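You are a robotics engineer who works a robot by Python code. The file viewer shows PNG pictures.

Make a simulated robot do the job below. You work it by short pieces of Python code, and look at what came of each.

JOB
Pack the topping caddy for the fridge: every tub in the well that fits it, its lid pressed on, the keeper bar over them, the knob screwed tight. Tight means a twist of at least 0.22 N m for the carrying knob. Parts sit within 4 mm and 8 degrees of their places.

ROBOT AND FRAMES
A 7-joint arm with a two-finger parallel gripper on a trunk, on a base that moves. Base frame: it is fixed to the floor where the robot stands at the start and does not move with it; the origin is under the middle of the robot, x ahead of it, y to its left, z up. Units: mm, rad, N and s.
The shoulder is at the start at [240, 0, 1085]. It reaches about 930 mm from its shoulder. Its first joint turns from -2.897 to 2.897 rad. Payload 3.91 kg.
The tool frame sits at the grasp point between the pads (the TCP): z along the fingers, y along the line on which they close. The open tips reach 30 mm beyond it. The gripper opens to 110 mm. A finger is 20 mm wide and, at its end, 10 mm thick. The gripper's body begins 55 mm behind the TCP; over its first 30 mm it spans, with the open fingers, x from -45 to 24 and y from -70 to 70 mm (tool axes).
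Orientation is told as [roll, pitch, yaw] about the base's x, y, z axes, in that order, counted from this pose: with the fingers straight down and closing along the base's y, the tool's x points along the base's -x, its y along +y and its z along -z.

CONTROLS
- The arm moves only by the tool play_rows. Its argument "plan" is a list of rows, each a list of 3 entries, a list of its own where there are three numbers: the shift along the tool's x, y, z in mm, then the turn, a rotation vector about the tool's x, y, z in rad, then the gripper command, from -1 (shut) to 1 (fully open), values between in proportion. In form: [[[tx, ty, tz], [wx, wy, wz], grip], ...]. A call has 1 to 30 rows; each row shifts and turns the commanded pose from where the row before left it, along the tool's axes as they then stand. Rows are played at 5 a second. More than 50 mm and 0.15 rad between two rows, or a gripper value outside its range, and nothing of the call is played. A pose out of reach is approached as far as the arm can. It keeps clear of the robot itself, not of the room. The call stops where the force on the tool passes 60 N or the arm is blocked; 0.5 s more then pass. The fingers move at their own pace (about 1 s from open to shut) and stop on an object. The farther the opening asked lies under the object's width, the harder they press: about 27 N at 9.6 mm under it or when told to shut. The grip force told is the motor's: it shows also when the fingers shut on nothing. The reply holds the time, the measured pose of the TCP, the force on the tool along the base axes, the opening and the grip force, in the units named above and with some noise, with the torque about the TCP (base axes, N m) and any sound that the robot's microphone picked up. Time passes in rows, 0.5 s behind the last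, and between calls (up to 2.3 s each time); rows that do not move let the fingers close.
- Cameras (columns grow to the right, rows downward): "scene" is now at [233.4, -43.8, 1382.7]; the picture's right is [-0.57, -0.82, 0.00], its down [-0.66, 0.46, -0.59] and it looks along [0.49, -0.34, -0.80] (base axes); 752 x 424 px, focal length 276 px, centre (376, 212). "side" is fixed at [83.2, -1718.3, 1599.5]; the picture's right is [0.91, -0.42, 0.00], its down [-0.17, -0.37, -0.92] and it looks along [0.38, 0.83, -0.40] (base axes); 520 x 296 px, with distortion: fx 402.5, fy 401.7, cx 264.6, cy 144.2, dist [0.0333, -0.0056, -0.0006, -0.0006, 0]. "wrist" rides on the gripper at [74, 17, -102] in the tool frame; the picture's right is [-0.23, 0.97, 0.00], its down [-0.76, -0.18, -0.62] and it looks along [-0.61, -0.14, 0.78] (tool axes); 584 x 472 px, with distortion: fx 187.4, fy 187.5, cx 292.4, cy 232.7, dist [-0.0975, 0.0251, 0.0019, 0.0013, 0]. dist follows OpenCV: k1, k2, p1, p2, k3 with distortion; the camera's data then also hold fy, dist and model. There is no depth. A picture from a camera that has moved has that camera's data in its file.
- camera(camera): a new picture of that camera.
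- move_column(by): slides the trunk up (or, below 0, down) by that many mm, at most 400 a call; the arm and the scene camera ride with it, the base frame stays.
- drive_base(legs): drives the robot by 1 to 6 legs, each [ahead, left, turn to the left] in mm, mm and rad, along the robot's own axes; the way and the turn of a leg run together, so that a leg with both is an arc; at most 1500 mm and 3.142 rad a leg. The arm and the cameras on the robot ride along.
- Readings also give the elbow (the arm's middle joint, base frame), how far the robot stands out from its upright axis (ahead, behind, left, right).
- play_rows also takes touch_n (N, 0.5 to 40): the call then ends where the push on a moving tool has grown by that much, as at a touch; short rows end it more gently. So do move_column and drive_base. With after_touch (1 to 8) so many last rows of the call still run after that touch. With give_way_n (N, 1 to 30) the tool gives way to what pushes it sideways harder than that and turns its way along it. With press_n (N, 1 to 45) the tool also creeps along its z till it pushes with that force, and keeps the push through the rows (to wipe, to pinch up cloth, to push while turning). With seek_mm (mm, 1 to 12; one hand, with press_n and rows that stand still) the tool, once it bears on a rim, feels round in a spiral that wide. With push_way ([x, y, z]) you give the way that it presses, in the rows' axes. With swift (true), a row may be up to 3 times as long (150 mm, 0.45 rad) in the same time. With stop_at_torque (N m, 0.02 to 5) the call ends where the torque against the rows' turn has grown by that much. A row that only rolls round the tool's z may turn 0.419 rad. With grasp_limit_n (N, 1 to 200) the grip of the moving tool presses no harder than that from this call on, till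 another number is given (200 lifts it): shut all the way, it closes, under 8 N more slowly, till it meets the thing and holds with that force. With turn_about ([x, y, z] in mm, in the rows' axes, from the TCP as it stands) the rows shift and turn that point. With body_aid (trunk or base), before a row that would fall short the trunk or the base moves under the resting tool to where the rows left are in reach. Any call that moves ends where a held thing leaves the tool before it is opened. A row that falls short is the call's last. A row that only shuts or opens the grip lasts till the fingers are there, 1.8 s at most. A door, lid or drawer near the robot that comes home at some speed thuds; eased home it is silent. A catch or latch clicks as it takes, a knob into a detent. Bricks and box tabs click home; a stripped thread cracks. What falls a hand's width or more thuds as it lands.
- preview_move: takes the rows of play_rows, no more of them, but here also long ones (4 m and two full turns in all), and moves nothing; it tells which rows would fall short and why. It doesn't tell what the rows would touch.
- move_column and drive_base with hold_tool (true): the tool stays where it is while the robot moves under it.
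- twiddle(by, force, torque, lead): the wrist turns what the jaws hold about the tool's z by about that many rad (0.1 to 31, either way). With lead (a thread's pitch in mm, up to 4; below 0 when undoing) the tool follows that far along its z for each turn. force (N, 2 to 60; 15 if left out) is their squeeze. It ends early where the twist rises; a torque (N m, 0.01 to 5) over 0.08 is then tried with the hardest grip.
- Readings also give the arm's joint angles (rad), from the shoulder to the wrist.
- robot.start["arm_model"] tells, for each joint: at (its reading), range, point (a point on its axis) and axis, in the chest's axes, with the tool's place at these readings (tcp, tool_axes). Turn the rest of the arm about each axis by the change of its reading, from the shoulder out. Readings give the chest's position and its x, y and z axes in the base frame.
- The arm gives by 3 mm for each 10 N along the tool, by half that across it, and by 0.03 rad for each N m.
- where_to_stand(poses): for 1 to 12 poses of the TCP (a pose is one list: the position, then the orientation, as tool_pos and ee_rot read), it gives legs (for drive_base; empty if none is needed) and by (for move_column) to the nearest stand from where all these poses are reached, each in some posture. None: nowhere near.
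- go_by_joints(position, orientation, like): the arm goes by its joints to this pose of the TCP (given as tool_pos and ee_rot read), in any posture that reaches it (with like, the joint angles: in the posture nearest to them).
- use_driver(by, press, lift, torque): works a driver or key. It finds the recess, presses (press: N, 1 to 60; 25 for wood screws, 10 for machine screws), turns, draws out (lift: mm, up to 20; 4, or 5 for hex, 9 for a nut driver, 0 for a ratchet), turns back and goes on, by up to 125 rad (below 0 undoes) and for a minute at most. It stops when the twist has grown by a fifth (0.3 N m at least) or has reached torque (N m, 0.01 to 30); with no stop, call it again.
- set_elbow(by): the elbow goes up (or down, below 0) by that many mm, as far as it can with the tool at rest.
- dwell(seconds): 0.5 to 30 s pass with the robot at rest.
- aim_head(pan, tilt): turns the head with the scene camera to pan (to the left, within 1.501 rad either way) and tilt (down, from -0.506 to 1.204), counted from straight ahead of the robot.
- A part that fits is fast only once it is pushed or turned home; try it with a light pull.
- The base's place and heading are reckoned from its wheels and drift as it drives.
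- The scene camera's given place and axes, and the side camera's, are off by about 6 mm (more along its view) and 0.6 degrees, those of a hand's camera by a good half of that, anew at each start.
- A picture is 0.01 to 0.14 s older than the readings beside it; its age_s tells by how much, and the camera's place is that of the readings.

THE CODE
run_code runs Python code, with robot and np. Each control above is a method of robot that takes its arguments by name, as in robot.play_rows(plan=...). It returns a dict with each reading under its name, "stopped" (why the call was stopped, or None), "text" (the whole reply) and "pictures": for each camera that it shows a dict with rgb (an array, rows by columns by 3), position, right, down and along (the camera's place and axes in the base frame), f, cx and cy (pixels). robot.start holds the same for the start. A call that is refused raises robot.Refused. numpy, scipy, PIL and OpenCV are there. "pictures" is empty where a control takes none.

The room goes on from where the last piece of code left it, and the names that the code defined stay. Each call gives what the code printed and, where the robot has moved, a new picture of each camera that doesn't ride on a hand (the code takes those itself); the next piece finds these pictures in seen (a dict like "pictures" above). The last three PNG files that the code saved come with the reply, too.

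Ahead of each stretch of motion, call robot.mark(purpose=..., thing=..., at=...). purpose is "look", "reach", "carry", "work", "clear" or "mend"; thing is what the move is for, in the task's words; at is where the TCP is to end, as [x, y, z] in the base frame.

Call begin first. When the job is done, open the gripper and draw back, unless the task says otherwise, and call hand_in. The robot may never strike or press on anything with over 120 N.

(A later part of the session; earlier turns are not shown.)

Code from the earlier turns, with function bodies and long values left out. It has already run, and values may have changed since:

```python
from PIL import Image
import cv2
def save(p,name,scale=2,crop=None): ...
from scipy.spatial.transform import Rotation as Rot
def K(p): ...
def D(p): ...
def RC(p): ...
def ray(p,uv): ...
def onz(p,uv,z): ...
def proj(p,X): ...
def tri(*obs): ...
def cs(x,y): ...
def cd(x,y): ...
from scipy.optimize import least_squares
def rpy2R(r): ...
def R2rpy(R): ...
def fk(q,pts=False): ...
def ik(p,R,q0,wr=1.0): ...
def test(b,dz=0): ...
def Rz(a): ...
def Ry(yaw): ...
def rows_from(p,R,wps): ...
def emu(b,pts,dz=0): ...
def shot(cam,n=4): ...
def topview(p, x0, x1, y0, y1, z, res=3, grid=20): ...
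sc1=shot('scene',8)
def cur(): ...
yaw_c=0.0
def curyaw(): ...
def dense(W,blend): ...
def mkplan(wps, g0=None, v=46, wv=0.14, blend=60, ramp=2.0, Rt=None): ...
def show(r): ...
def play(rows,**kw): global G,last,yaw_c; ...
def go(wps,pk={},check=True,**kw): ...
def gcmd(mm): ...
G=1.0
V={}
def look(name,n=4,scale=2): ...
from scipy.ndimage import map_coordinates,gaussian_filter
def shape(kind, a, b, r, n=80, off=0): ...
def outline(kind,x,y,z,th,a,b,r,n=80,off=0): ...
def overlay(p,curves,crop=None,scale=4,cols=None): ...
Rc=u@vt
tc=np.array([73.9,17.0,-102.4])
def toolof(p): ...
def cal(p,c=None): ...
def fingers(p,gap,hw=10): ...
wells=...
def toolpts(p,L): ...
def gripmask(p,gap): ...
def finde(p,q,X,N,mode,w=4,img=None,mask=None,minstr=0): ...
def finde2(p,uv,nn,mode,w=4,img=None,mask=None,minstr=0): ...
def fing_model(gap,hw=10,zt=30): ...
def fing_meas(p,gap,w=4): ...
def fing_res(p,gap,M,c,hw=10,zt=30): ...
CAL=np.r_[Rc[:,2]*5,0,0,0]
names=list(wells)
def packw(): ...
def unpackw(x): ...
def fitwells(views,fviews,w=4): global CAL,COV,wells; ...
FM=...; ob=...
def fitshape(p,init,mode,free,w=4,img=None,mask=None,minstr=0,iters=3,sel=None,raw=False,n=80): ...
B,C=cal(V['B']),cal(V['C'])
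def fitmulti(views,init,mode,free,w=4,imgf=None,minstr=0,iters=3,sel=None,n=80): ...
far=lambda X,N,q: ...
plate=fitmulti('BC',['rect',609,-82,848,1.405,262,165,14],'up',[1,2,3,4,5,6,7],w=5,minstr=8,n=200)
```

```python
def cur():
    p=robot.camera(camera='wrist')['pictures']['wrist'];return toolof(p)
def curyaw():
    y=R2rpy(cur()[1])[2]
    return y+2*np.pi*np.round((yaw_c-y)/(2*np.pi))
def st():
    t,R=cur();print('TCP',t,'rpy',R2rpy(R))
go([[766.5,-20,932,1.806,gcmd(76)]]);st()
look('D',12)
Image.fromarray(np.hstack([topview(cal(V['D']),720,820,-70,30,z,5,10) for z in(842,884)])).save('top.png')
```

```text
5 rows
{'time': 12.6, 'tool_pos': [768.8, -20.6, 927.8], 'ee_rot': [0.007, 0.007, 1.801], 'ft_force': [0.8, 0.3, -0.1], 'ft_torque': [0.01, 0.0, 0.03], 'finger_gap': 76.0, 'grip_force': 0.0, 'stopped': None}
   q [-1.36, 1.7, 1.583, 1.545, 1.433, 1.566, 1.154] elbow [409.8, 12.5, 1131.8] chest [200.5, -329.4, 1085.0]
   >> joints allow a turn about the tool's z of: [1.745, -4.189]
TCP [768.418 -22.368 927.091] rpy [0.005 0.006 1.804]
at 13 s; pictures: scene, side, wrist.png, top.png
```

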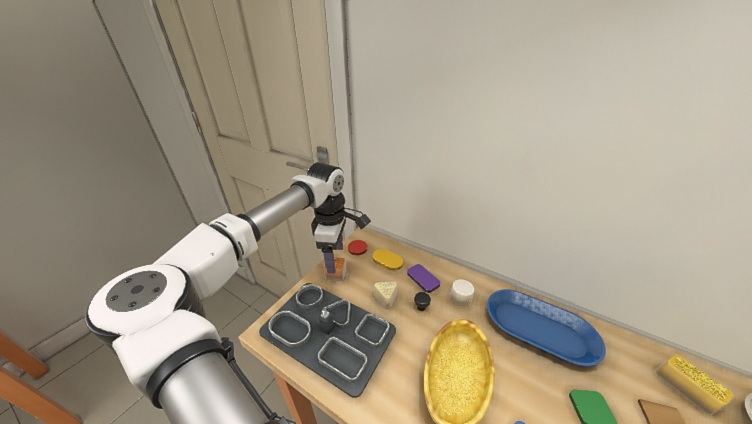

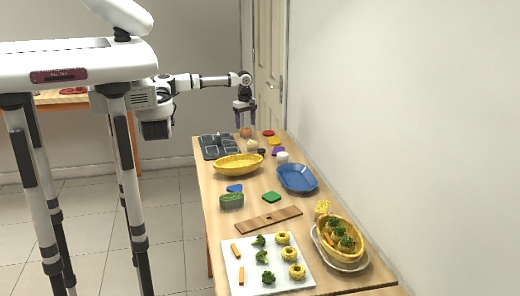

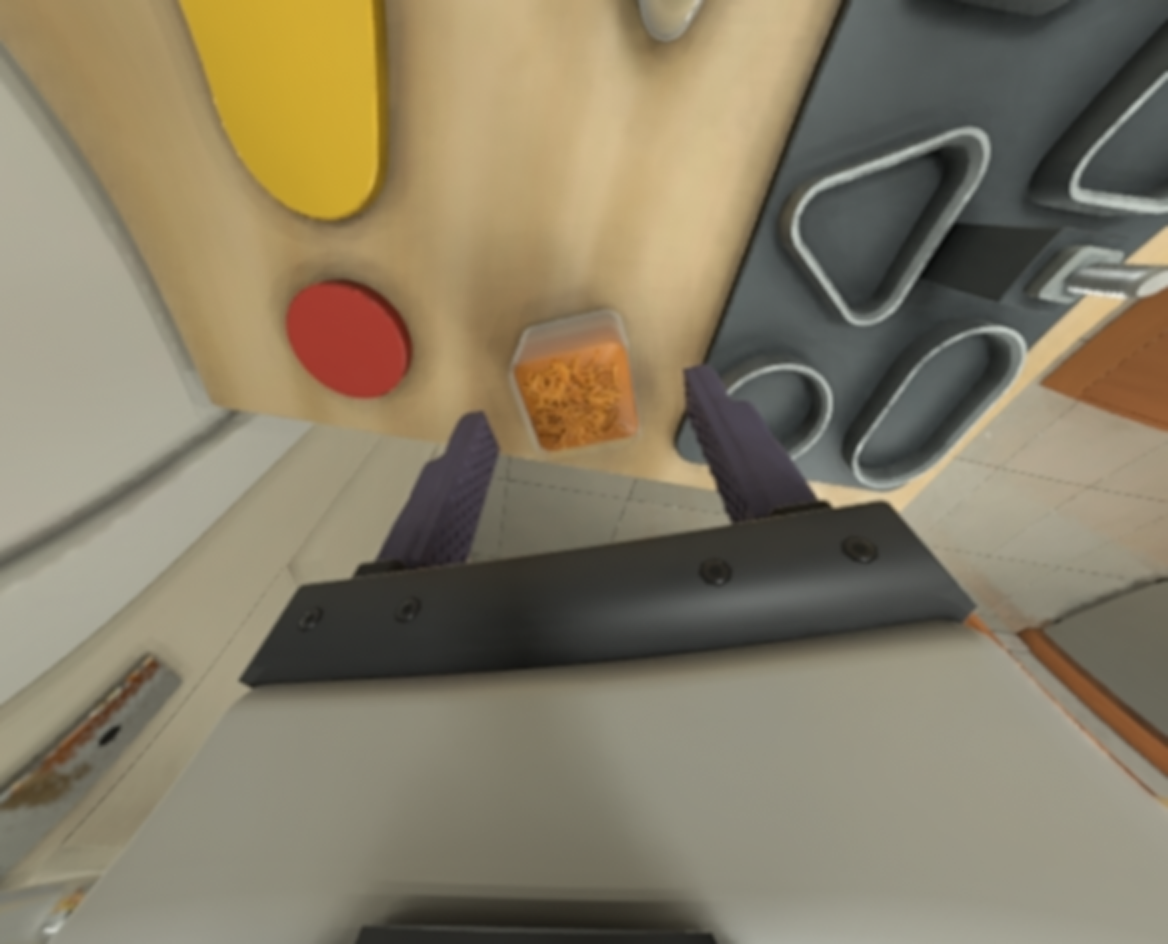

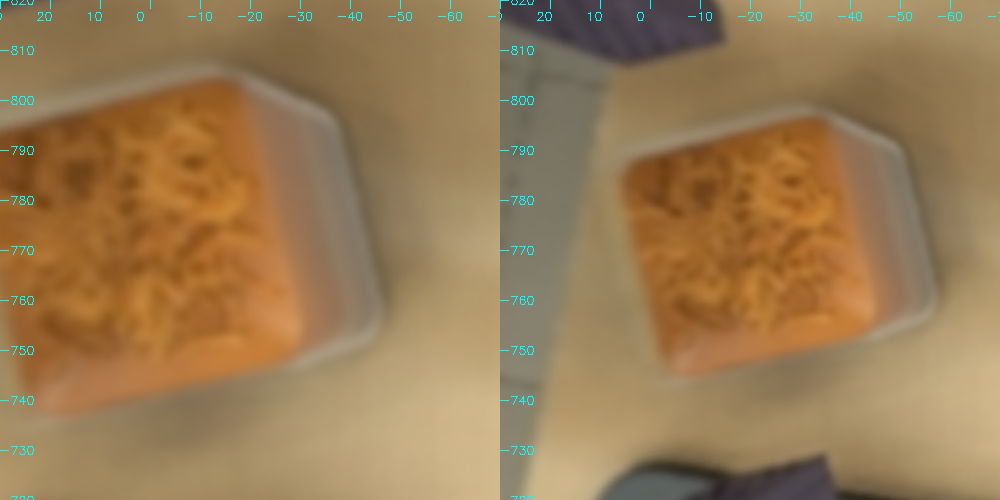

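```python
st()
last=robot.dwell(seconds=1.0);show(last);st()
look('D2',12)
d=np.abs(V['D2']['rgb'].astype(int)-V['D']['rgb']).mean(-1);print(d.mean(),d[:200].mean())
Image.fromarray(np.hstack([topview(cal(V[n]),720,820,-70,30,884,5,10) for n in('C','D','D2')])).save('top.png')
```

```text
TCP [768.418 -22.368 927.091] rpy [0.005 0.006 1.804]
{'time': 13.6, 'tool_pos': [768.5, -20.8, 928.0], 'ee_rot': [0.004, 0.005, 1.808], 'ft_force': [0.1, -1.1, -0.5], 'ft_torque': [-0.02, 0.0, -0.01], 'finger_gap': 76.0, 'grip_force': 0.1, 'stopped': None}
   q [-1.36, 1.7, 1.583, 1.548, 1.433, 1.564, 1.147] elbow [410.0, 12.9, 1132.5] chest [200.5, -329.4, 1085.0]
   >> mean force: [0.14, 0.23, 0.13]
TCP [769.505 -22.972 927.587] rpy [0.004 0.002 1.811]
2.9269648247039703 3.9846489726027396
at 14 s; pictures: scene, side, wrist.png, top.png
```

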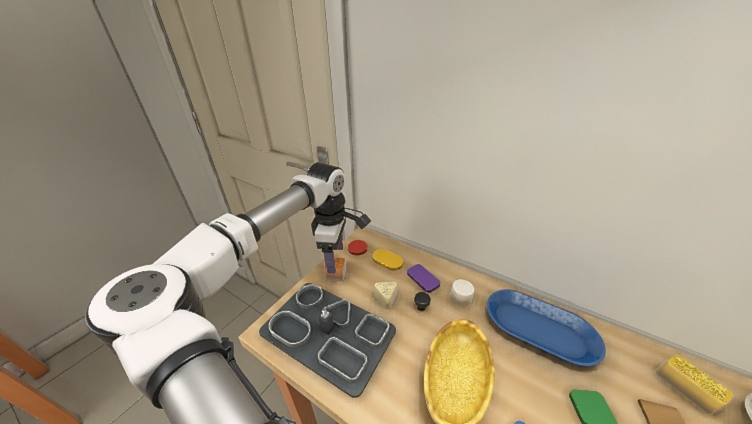

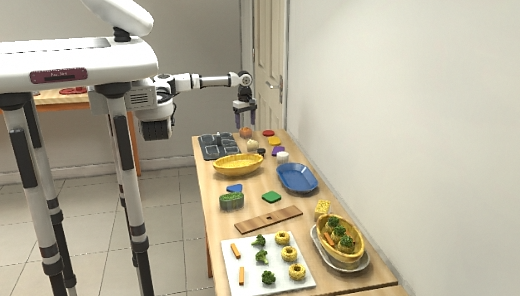

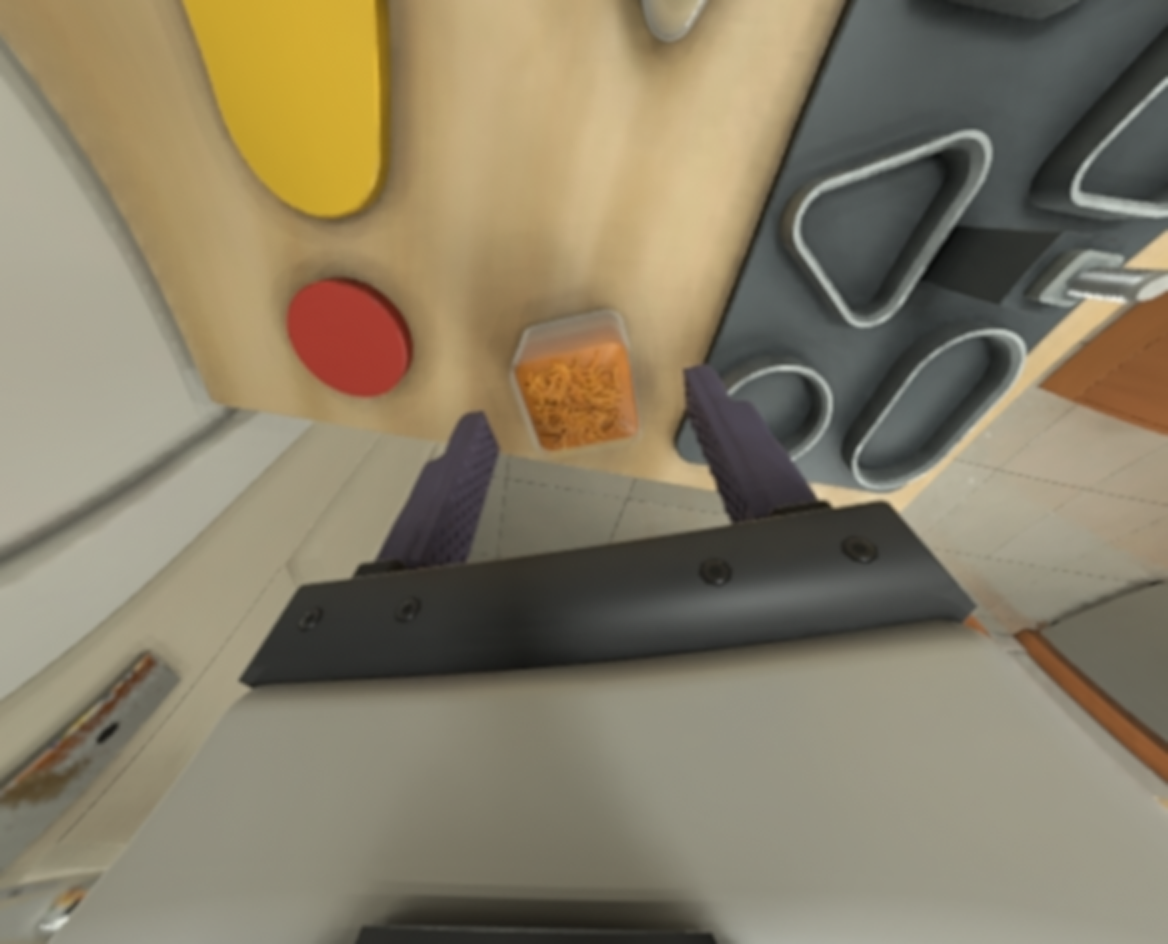

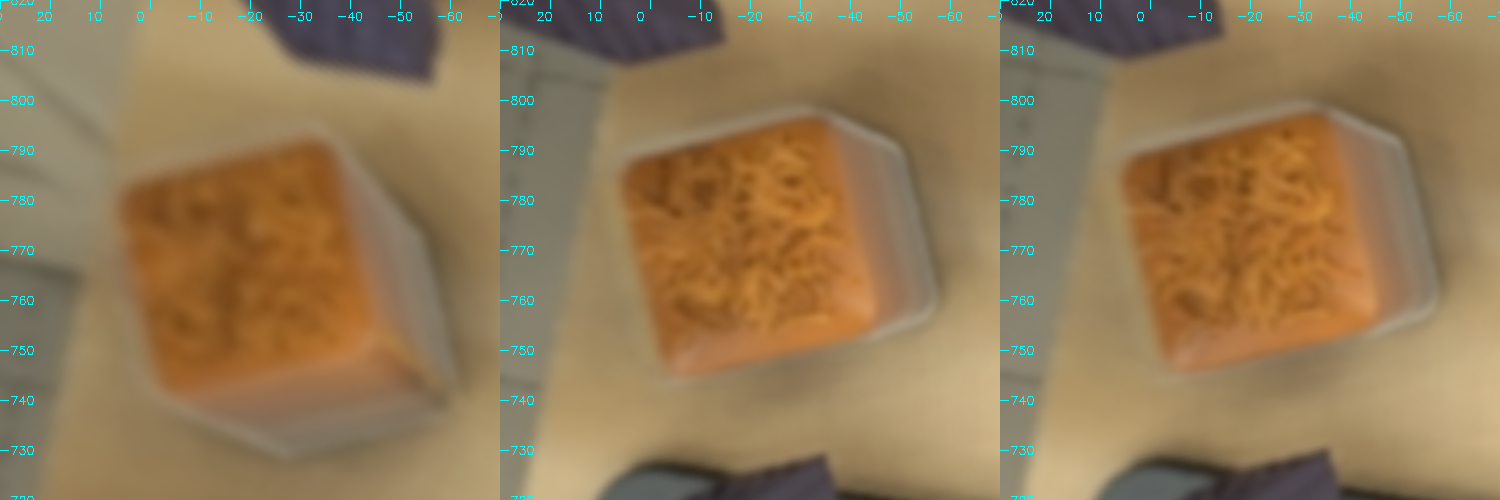

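```python
def cur(): return np.array(last['tool_pos'],float),rpy2R(last['ee_rot'])
V['D']['tool']=(np.array([768.8,-20.6,927.8]),rpy2R([0.007,0.007,1.801]))
V['D2']['tool']=cur()
def camtool(p):
    Rt=RC(p)@Rc.T;return p['position']-Rt@tc,Rt
def toolof(p,d=None):
    d=p.get('d',np.zeros(6)) if d is None else d
    if 'base' not in p:
        t1,R1=p['tool'];t2,R2=camtool(p)
        p['base']=(0.75*t1+0.25*t2,Rot.from_rotvec(0.4*Rot.from_matrix(R2@R1.T).as_rotvec()).as_matrix()@R1)
    t,R=p['base'];return t+d[:3],Rot.from_rotvec(d[3:]/1000).as_matrix()@R
def cal(p,c=None,d=None):
    c=CAL if c is None else c
    t,Rt=toolof(p,d);q={k:p[k] for k in('rgb','f','fy','cx','cy','dist')};M=Rt@Rot.from_rotvec(c[3:]/1000).as_matrix()@Rc
    q['position']=t+Rt@(tc+c[:3]);q['right'],q['down'],q['along']=M.T;return q
def proj(p,X):
    X=np.asarray(X,float);one=X.ndim==1
    c=(X.reshape(-1,3)-p['position'])@RC(p);x=c[:,0]/c[:,2];y=c[:,1]/c[:,2];r2=x*x+y*y
    k1,k2,p1,p2,k3=D(p);g=1+k1*r2+k2*r2*r2+k3*r2**3
    uv=np.c_[p['f']*(x*g+2*p1*x*y+p2*(r2+2*x*x))+p['cx'],p.get('fy',p['f'])*(y*g+p1*(r2+2*y*y)+2*p2*x*y)+p['cy']]
    return uv[0] if one else uv
def chroma(p):
    a=p['rgb'].astype(float)+8;return 300*a/a.sum(-1,keepdims=True)
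ZT=842.
lids={'round':['round',880,-34,853,0,57,0,0],'stad':['stad',863,-135,853,1.35,91,54,0],'rect':['rect',829,-243,853,1.0,85,47,8]}
for k in('round','stad'):
    lids[k]=fitmulti(['C','D2'],lids[k],'any',[1,2,3,5] if k=='round' else [1,2,3,4,5,6],w=7,imgf=chroma,minstr=3,sel=far)
Image.fromarray(np.vstack([overlay(cal(V[n]),[outline(*v)[0] for v in list(wells.values())+list(lids.values())]+fingers(V[n],V[n]['gap']),(0,0,584,260),2) for n in('B','C','D2')])).save('wrist2.png')
```

```text
round [897.084 -24.234 829.839   0.     64.3     0.      0.   ] rms 0.15 [14, 46]
stad [ 877.829 -132.689  832.898    1.294  101.47    62.182    0.   ] rms 0.3 [44, 23]
at 14 s; pictures: wrist2.png
```

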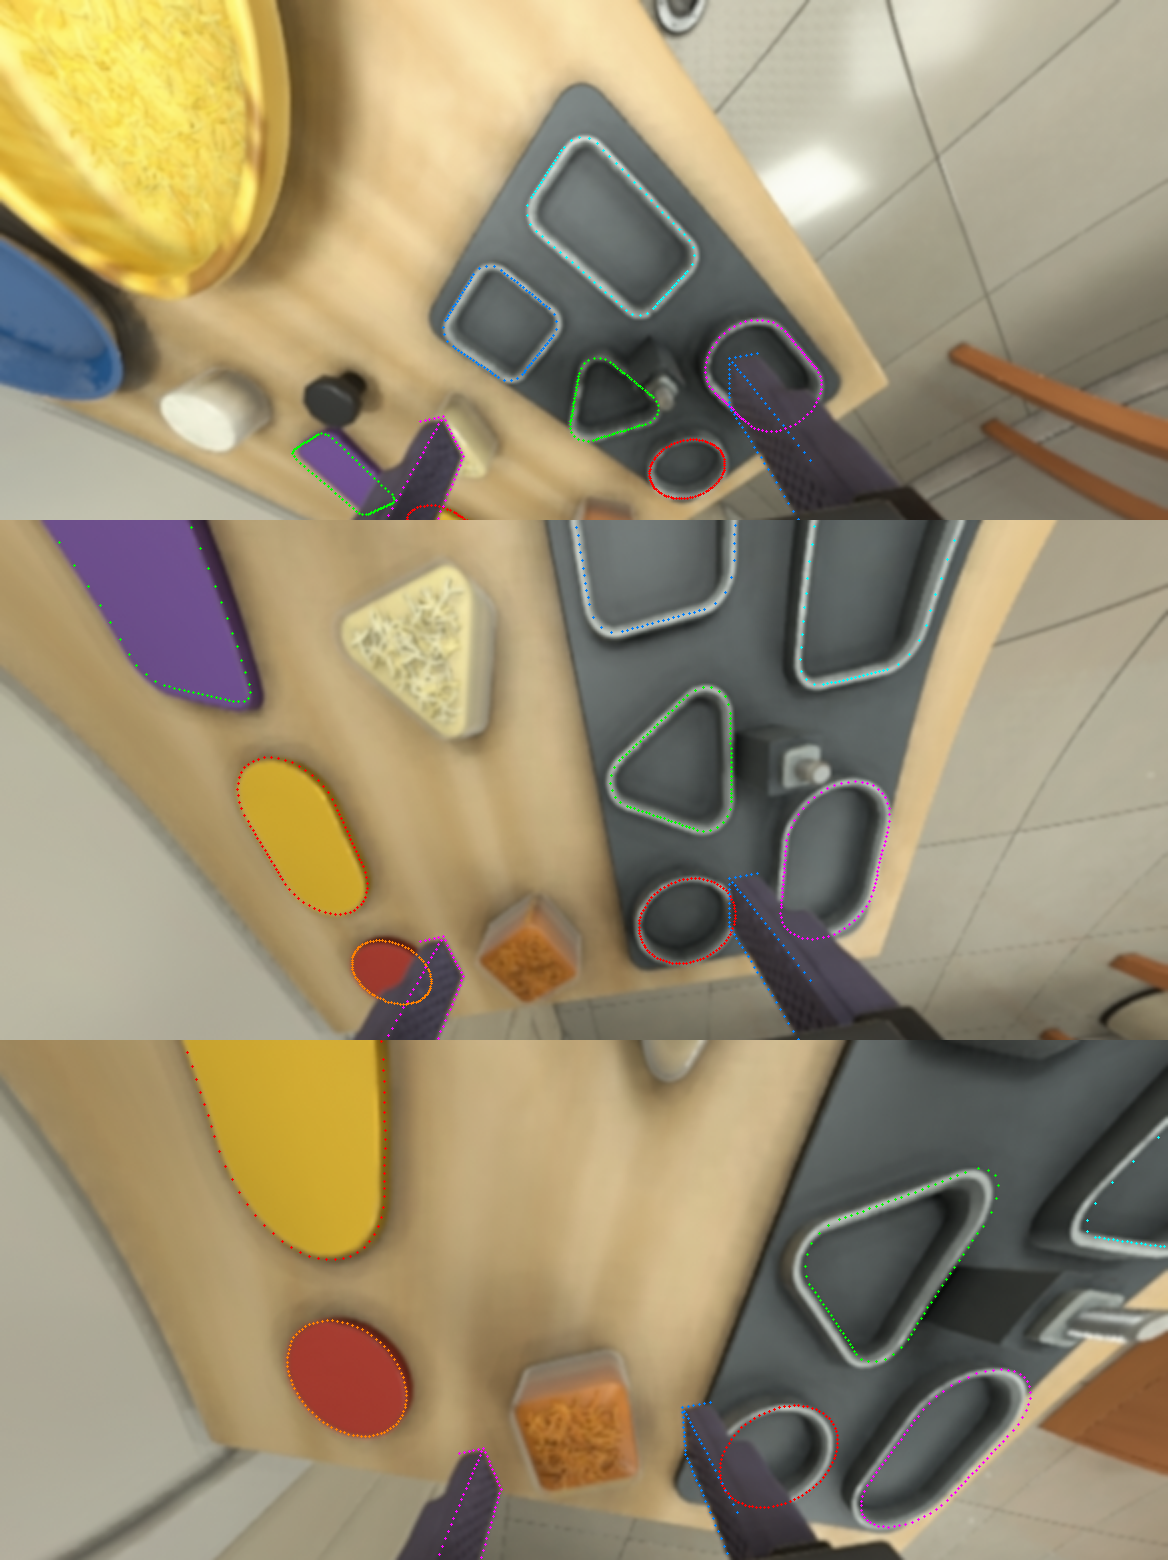

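```python
lids={'round':['round',880,-34,853,0,57,0,0],'stad':['stad',863,-135,853,1.30,91,54,0],'rect':['rect',829,-243,853,1.0,85,47,8]}
for k in('round','stad'):
    lids[k]=fitmulti(['D2'] if k=='round' else ['C'],lids[k],'any',[1,2,5] if k=='round' else [1,2,4,5,6],w=7,imgf=chroma,minstr=3,sel=far)
def prism(v,zb,q,n=80):
    X,N=outline(*v,n=n);near=np.sum((X-q['position'])*N,1)<0;X[near,2]=zb;return X,N
def front(X,q): return ((X-q['position'])@q['along'])>0.45*np.linalg.norm(X-q['position'],axis=1)
USE={'B':dict(w=names,l=[],pl=1,f=1),'C':dict(w=names,l=['round','stad'],pl=1,f=1),'D':dict(w=names,l=['round','stad'],pl=1,f=0),'D2':dict(w=names,l=['round','stad'],pl=1,f=1)}
FP=np.array([9.5,30.,0.]);LK=['round','stad']
def BA(w=4,sp=0.5,sr=1.5,verbose=True):
    global wells,CAL,plate,FP,ZT
    ob=[];vs=list(USE)
    for n in vs:
        p=V[n];mk=gripmask(p,p['gap'])|p.get('mask',False);q=cal(p);ch=chroma(p)
        for k in USE[n]['w']:
            X,N=outline(*wells[k]);m,nn,ok=finde(p,q,X,N,'ridge',w,mask=mk,minstr=30);ob.append((n,'w',k,m,nn,ok&front(X,q)))
        for k in USE[n]['l']:
            X,N=prism(lids[k],ZT,q);m,nn,ok=finde(p,q,X,N,'any',w,img=ch,mask=mk,minstr=3);ob.append((n,'l',k,m,nn,ok&front(X,q)))
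        if USE[n]['pl']:
            X,N=prism(plate,ZT,q,200);m,nn,ok=finde(p,q,X,N,'any',w,img=ch,mask=mk,minstr=3);ob.append((n,'p',0,m,nn,ok&front(X,q)))
    FM={n:fing_meas(V[n],V[n]['gap'],min(w,3)) for n in vs if USE[n]['f']}
    x0=np.r_[packw(),CAL,FP,ZT,lids['round'][3],plate[1:],np.concatenate([np.array(lids[k][1:],float)[[0,1,3,4,5,6]] for k in LK]),np.concatenate([V[n].get('d',np.zeros(6)) for n in vs])]
    o=45+6*len(LK)
    def un(x):
        L={k:[k,x[45+6*i],x[46+6*i],x[37],*x[47+6*i:51+6*i]] for i,k in enumerate(LK)}
        return unpackw(x),x[27:33],x[33:36],x[36],['rect',*x[38:45]],L,{n:x[o+6*i:o+6*i+6] for i,n in enumerate(vs)}
    def parts(x):
        W,c,fp,zt,pl,L,dd=un(x);Q={n:cal(V[n],c,dd[n]) for n in vs};O={k:outline(*W[k])[0] for k in names};r=[]
        for n,t,k,m,nn,ok in ob:
            X=O[k] if t=='w' else prism(L[k],zt,Q[n])[0] if t=='l' else prism(pl,zt,Q[n],200)[0]
            r.append(np.sum((proj(Q[n],X[ok])-m[ok])*nn[ok],1))
        return r
    def f(x):
        W,c,fp,zt,pl,L,dd=un(x)
        r=[a/0.7 for a in parts(x)]+[fing_res(V[n],V[n]['gap']+fp[2],FM[n],c,fp[0],fp[1])/0.7 for n in FM]
        r=np.concatenate(r);r=np.sign(r)*np.sqrt(2*.5*(np.sqrt(.25+r*r)-.5))
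        pr=[c/np.array([3,3,3,5,5,5]),(x[:o]-x0[:o])/30,(fp-[10,30,0])/.5]+[dd[n]/np.array([sp]*3+[sr]*3) for n in vs]
        return np.concatenate([r]+pr)
    r=least_squares(f,x0,max_nfev=25)
    wells,CAL,FP,ZT,plate,L,dd=un(r.x);lids.update(L)
    for n in vs: V[n]['d']=dd[n]
    if verbose:
        sd=np.sqrt(np.diag(np.linalg.inv(r.jac.T@r.jac)))
        print('CAL',CAL,'+-',sd[27:33],'FP',FP,'ZT',ZT,sd[36]);print('plate',np.array(plate[1:]))
        for k,v in wells.items(): print(k,np.array(v[1:]))
        for k in LK: print('lid',k,np.array(lids[k][1:]))
        for n in vs: print(n,dd[n])
        print([(n,t,k,len(a),round(float(np.median(a)),2),round(float(np.median(np.abs(a))),2)) for (n,t,k,*_),a in zip(ob,parts(r.x)) if len(a)>5])
import time
t0=time.time();BA(6,verbose=False);BA(3);print(time.time()-t0)
Image.fromarray(np.vstack([overlay(cal(V[n]),[outline(*v)[0] for v in list(wells.values())+list(lids.values())+[plate]]+fingers(V[n],V[n]['gap']),(0,0,584,260),2) for n in('B','C','D2')])).save('wrist2.png')
```

```text
round [882.1   -32.47  853.      0.     56.783   0.      0.   ] rms 0.08 [46]
stad [ 861.992 -132.222  853.       1.309   93.37    55.36     0.   ] rms 0.2 [44]
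CAL [-3.288  0.26   5.982  4.288  2.299 -4.697] +- [0.345 0.295 0.756 1.429 1.611 1.765] FP [ 9.581 29.846  0.777] ZT 842.0396098535758 1.0184504596064132
plate [611.464 -76.844 843.979   1.396 265.947 166.614  15.815]
round [671.411   4.165 859.643   1.396  61.187  -0.      0.   ]
tri [651.934 -83.523 859.643  -0.174  24.665  -0.     12.892]
sq [ 639.124 -172.609  859.643    1.396   58.397   -0.      11.749]
stad [581.069   0.391 859.643   1.396  97.715  59.103   0.   ]
rect [ 559.745 -138.26   859.643    1.396   91.76    51.522   11.773]
lid round [885.758 -32.862 849.474  -0.368  58.498   0.      0.   ]
lid stad [ 868.561 -133.492  849.474    1.287   96.087   56.129    0.   ]
B [-0.407  0.952  0.714  1.455  0.007  1.012]
C [ 0.61   0.692 -0.028  0.914 -2.03  -0.585]
D [-0.167 -0.925 -0.265 -0.522 -0.721  1.216]
D2 [-0.031 -0.763 -0.412 -1.15  -1.187  0.224]
[('B', 'w', 'round', 59, -0.09, 0.15), ('B', 'w', 'tri', 66, 0.0, 0.1), ('B', 'w', 'sq', 80, 0.14, 0.16), ('B', 'w', 'stad', 36, 0.68, 0.68), ('B', 'w', 'rect', 80, 0.03, 0.09), ('B', 'p', 0, 170, 0.11, 0.25), ('C', 'w', 'round', 48, -0.01, 0.08), ('C', 'w', 'tri', 78, 0.06, 0.14), ('C', 'w', 'sq', 39, -0.11, 0.11), ('C', 'w', 'stad', 44, 0.02, 0.15), ('C', 'w', 'rect', 39, 0.01, 0.08), ('C', 'l', 'round', 31, 0.08, 0.08), ('C', 'l', 'stad', 80, 0.08, 0.19), ('C', 'p', 0, 95, -0.05, 0.21), ('D', 'w', 'round', 29, 0.01, 0.06), ('D', 'w', 'tri', 78, -0.03, 0.15), ('D', 'w', 'stad', 70, -0.09, 0.17), ('D', 'w', 'rect', 23, -0.1, 0.1), ('D', 'l', 'round', 80, -0.03, 0.14), ('D', 'l', 'stad', 48, -0.02, 0.2), ('D', 'p', 0, 40, -0.01, 0.13), ('D2', 'w', 'round', 29, 0.02, 0.07), ('D2', 'w', 'tri', 78, -0.02, 0.14), ('D2', 'w', 'stad', 68, -0.13, 0.18), ('D2', 'w', 'rect', 23, -0.05, 0.05), ('D2', 'l', 'round', 80, -0.04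, 0.13), ('D2', 'l', 'stad', 46, -0.04, 0.14), ('D2', 'p', 0, 40, -0.03, 0.1)]
47.56850576400757
at 14 s; pictures: wrist2.png
```

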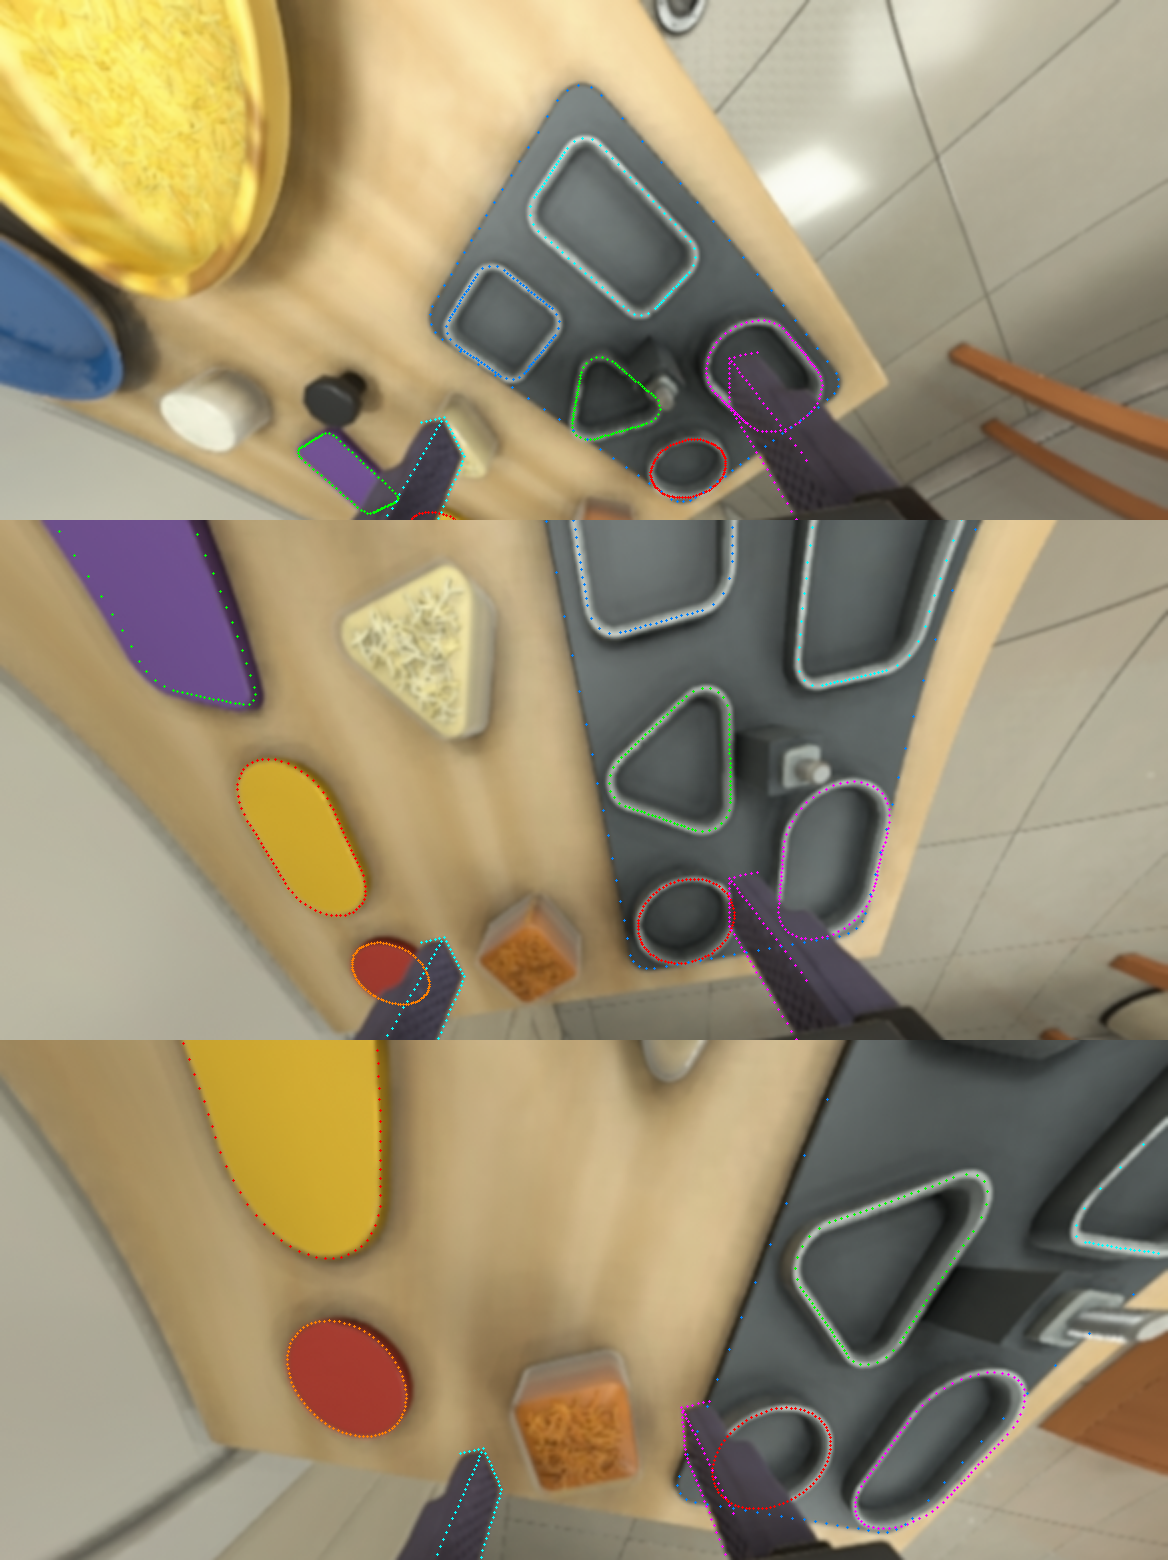

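```python
fill=fitmulti(['C','D2'],['sq',770,-15,874,0.235,46,0,6],'any',[1,2,3,4,5],w=3,imgf=chroma,minstr=2,sel=far)
def prismdraw(v,zb): 
    X=outline(*v,n=120)[0];Y=X.copy();Y[:,2]=zb;return [X,Y]
tb=['sq',770.3,-15.5,880,0.235,50,0,8]
Image.fromarray(np.hstack([overlay(cal(V['C']),prismdraw(tb,841),(230,175,300,250),9),overlay(cal(V['D2']),prismdraw(tb,841),(245,150,330,225),9)])).save('top.png')
Image.fromarray(np.hstack([overlay(cal(V['C']),[],(230,175,300,250),9),overlay(cal(V['D2']),[],(245,150,330,225),9)])).save('top2.png')
```

```text
sq [770.78  -16.582 877.924   0.231  46.839   0.      6.   ] rms 0.22 [41, 58]
at 14 s; pictures: top.png, top2.png
```

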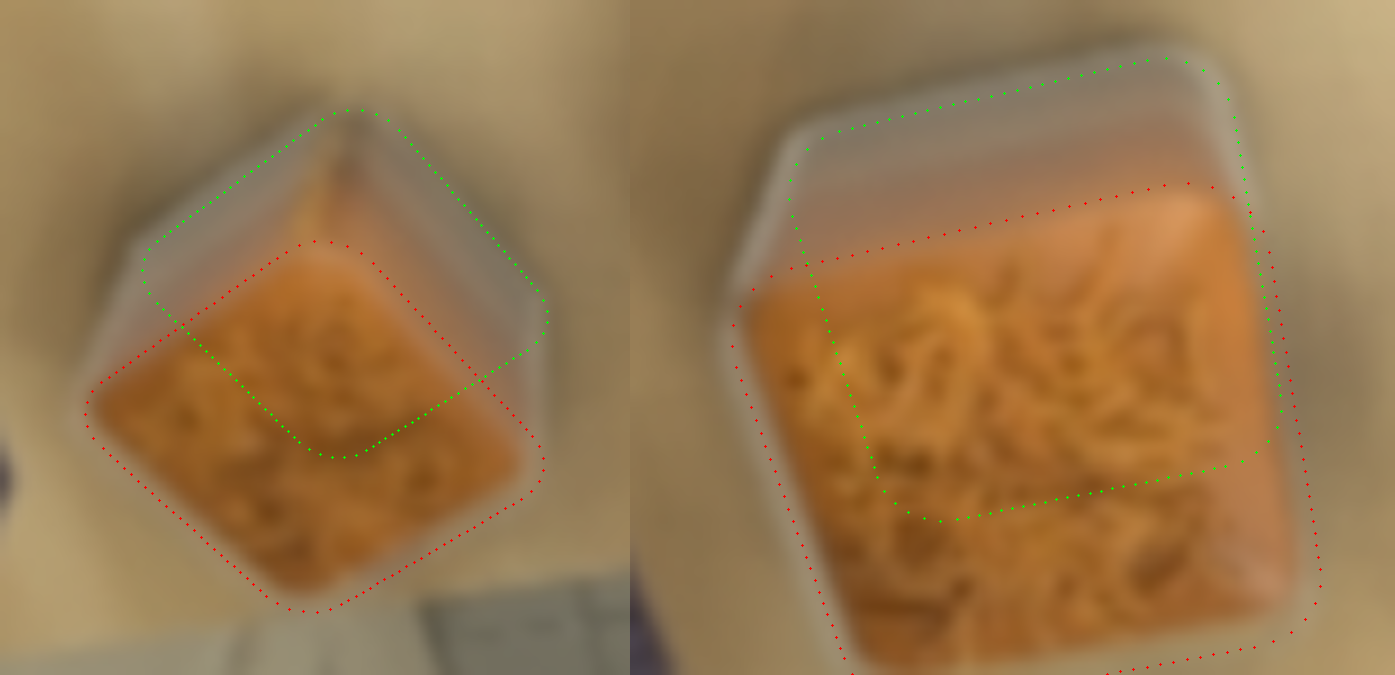

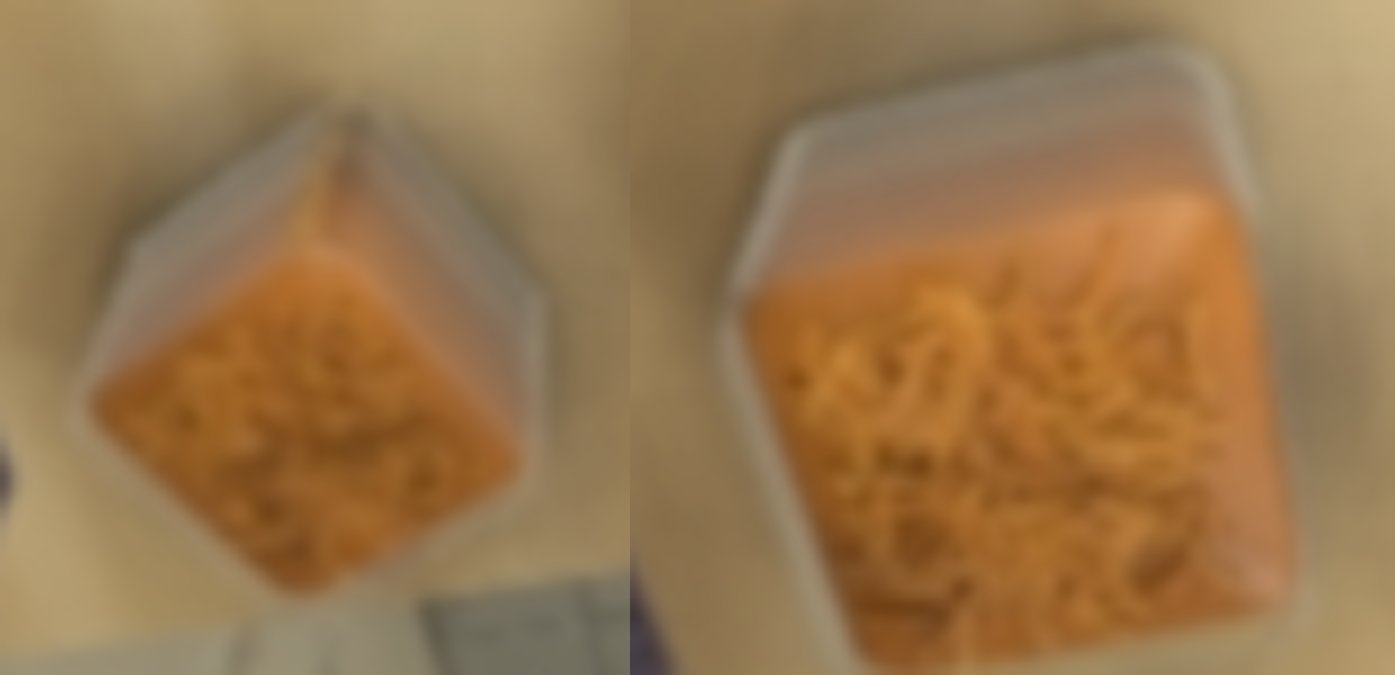

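```python
LOG=[]
def play(rows,**kw):
    global last,G,yaw_c
    r=robot.play_rows(plan=rows,**kw);last={k:v for k,v in r.items() if k!='pictures'};G=rows[-1][2];LOG.append((rows,kw,last))
    yaw_c=yaw_c-sum(a[1][2] for a in rows);yaw_c=curyaw()
    show(r);return r
def curyaw():
    y=last['ee_rot'][2];return y+2*np.pi*np.round((yaw_c-y)/(2*np.pi))
def go(wps,pk={},check=True,pre=[],post=[],**kw):
    rows,Q=mkplan(wps,**kw);rows=list(pre)+rows+list(post)
    print(len(rows),'rows')
    if check:
        t=robot.preview_move(plan=rows[:30])['text']
        if 'every row is in reach' not in t: print(t);raise RuntimeError('reach')
    for i in range(0,len(rows),30):
        r=play(rows[i:i+30],**pk)
        if r['stopped']: break
    return r
def still(g,n=1): return [[[0,0,0],[0,0,0],float(g)]]*n
go([[770.8,-16.6,892,1.802,G]],v=14,post=still(G)+still(gcmd(38)))
look('E',12)
Image.fromarray(overlay(cal(V['E']),prismdraw(['sq',770.8,-16.6,879,0.231,51,0,7],840)+fingers(V['E'],last['finger_gap']),(200,130,400,300),5)).save('top.png')
```

```text
7 rows
{'time': 15.5, 'tool_pos': [770.4, -17.8, 894.0], 'ee_rot': [-0.003, 0.004, 1.801], 'ft_force': [-0.2, -0.6, -0.6], 'ft_torque': [0.03, 0.02, 0.0], 'finger_gap': 50.6, 'grip_force': 27.1, 'stopped': None}
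   q [-1.36, 1.656, 1.627, 1.546, 1.482, 1.513, 1.159] elbow [409.0, 16.6, 1113.1] chest [200.5, -329.4, 1085.0]
   >> mean force: [0.13, 0.37, -0.16]
   >> joints allow a turn about the tool's z of: [1.745, -4.189]
at 16 s; pictures: scene, side, wrist.png, top.png
```

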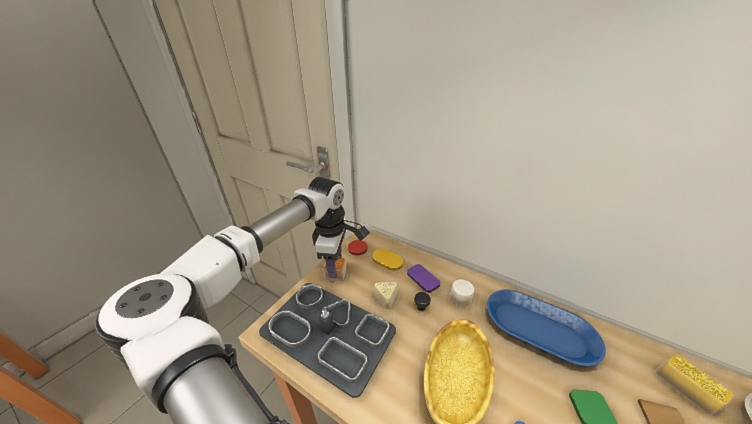

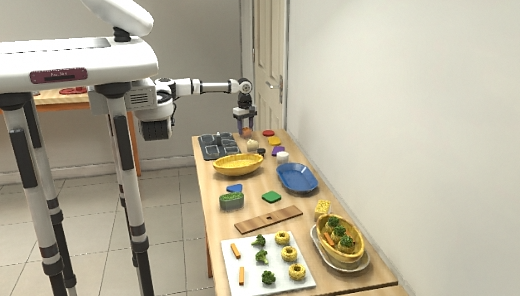

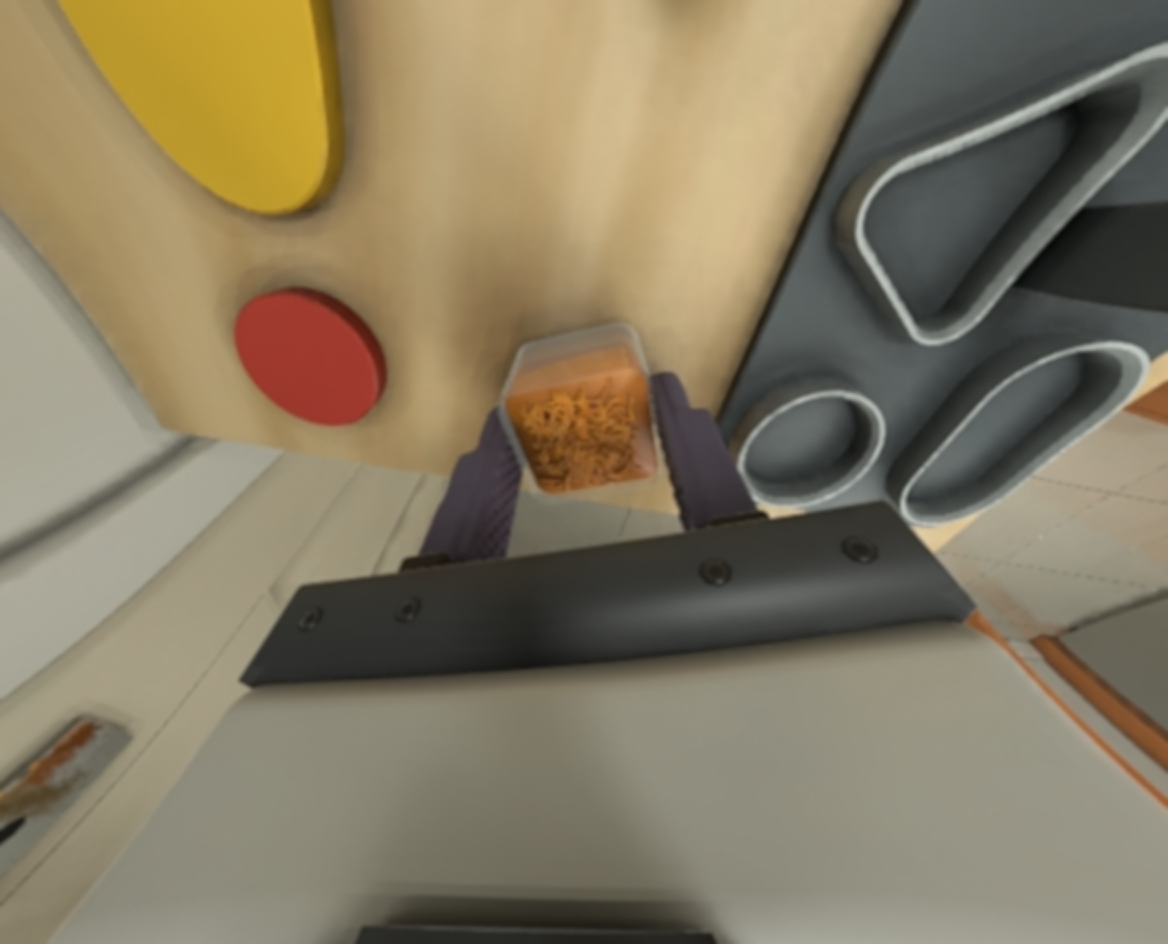

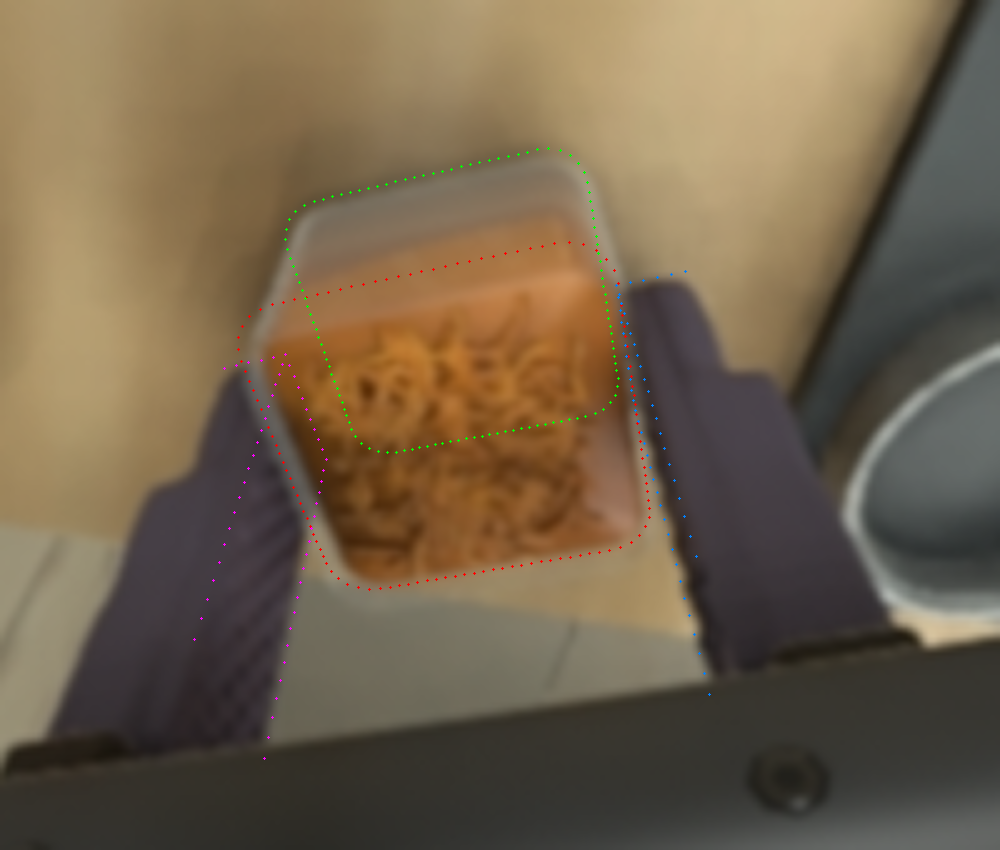

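```python
USE['E']=dict(w=['round','tri','stad'],l=['round','stad'],pl=1,f=0)
BA(4)
def toolview(p,zt,half=45,res=6,cx=0,cy=0):
    # plane z=zt in the tool frame; picture up = -x tool (ahead), left = +y tool
    q=cal(p);xs=np.arange(-half,half,1/res)+cx;ys=np.arange(half,-half,-1/res)+cy;X,Y=np.meshgrid(xs,ys,indexing='ij')
    uv=proj(q,toolpts(p,np.c_[X.ravel(),Y.ravel(),np.full(X.size,zt)])).astype(np.float32).reshape(*X.shape,2)
    im=cv2.remap(np.ascontiguousarray(p['rgb']),uv[...,0],uv[...,1],cv2.INTER_CUBIC)
    for v in range(-int(half//10*10),int(half)+1,10):
        k=int(round((v+half)*res));cv2.line(im,(0,k),(10,k),(0,255,255),1);cv2.putText(im,str(v+cx),(12,k+4),0,.4,(0,255,255),1)
        k=int(round((half-v)*res));cv2.line(im,(k,0),(k,10),(0,255,255),1);cv2.putText(im,str(v+cy),(k-10,22),0,.4,(0,255,255),1)
    return im
def tooldraw(im,v,half=45,res=6,col=(255,0,0)):
    for X in outline(*v,n=120)[0]: cv2.circle(im,(int(round((half-X[1])*res)),int(round((X[0]+half)*res))),1,col,-1)
    return im
t,_=toolof(V['E']);print(t)
Image.fromarray(np.hstack([tooldraw(toolview(V['E'],t[2]-z),['sq',-1.5,0,0,0,52,0,7]) for z in(840,878,882)])).save('top.png')
```

```text
CAL [-3.268  0.266  6.162  4.452  2.051 -4.783] +- [0.333 0.281 0.753 1.312 1.469 1.735] FP [ 9.581 29.959  0.768] ZT 841.9299187704439 0.9382745750316959
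plate [611.415 -76.773 844.164   1.396 265.802 166.405  15.772]
round [671.319   4.185 859.821   1.397  61.173  -0.      0.   ]
tri [651.828 -83.475 859.821  -0.174  24.705  -0.     13.049]
sq [ 639.076 -172.49   859.821    1.397   58.356   -0.      11.767]
stad [581.04    0.384 859.821   1.397  97.935  58.807   0.   ]
rect [ 559.771 -138.2    859.821    1.397   91.683   51.498   11.771]
lid round [885.513 -32.74  849.839  -0.446  58.387   0.      0.   ]
lid stad [ 868.313 -133.315  849.839    1.289   95.943   55.819    0.   ]
B [-0.426  1.019  0.838  1.595  0.021  1.075]
C [ 0.468  0.755  0.12   0.945 -1.959 -0.464]
D [-0.35  -0.857 -0.038 -0.378 -0.638  1.532]
D2 [-0.211 -0.697 -0.186 -1.074 -1.131  0.564]
E [ 0.636 -0.349 -0.872 -0.187 -0.456 -0.73 ]
[('B', 'w', 'round', 54, -0.07, 0.11), ('B', 'w', 'tri', 65, 0.02, 0.12), ('B', 'w', 'sq', 77, 0.11, 0.19), ('B', 'w', 'stad', 37, 0.61, 0.61), ('B', 'w', 'rect', 80, 0.01, 0.08), ('B', 'p', 0, 170, 0.09, 0.24), ('C', 'w', 'round', 46, 0.01, 0.08), ('C', 'w', 'tri', 78, 0.08, 0.14), ('C', 'w', 'sq', 39, -0.1, 0.11), ('C', 'w', 'stad', 38, 0.01, 0.19), ('C', 'w', 'rect', 39, 0.0, 0.09), ('C', 'l', 'round', 31, 0.12, 0.12), ('C', 'l', 'stad', 80, 0.16, 0.23), ('C', 'p', 0, 95, -0.05, 0.22), ('D', 'w', 'round', 30, -0.01, 0.08), ('D', 'w', 'tri', 78, 0.05, 0.15), ('D', 'w', 'stad', 69, -0.16, 0.2), ('D', 'w', 'rect', 23, -0.1, 0.1), ('D', 'l', 'round', 80, 0.0, 0.1), ('D', 'l', 'stad', 48, 0.02, 0.18), ('D', 'p', 0, 40, 0.06, 0.13), ('D2', 'w', 'round', 30, -0.03, 0.08), ('D2', 'w', 'tri', 78, 0.05, 0.15), ('D2', 'w', 'stad', 67, -0.16, 0.19), ('D2', 'w', 'rect', 23, -0.08, 0.08), ('D2', 'l', 'round', 80, 0.0, 0.13), ('D2', 'l', 'stad', 47, -0.05, 0.19), ('D2', 'p', 0, 40, 0.01, 0.09), ('E', 'w', 'round', 42, -0.0, 0.07), ('E',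 'w', 'tri', 71, -0.12, 0.14), ('E', 'w', 'stad', 50, 0.11, 0.16), ('E', 'l', 'round', 80, -0.11, 0.19), ('E', 'l', 'stad', 35, -0.09, 0.28), ('E', 'p', 0, 20, -0.14, 0.22)]
[770.667 -18.008 892.848]
at 16 s; pictures: top.png
```

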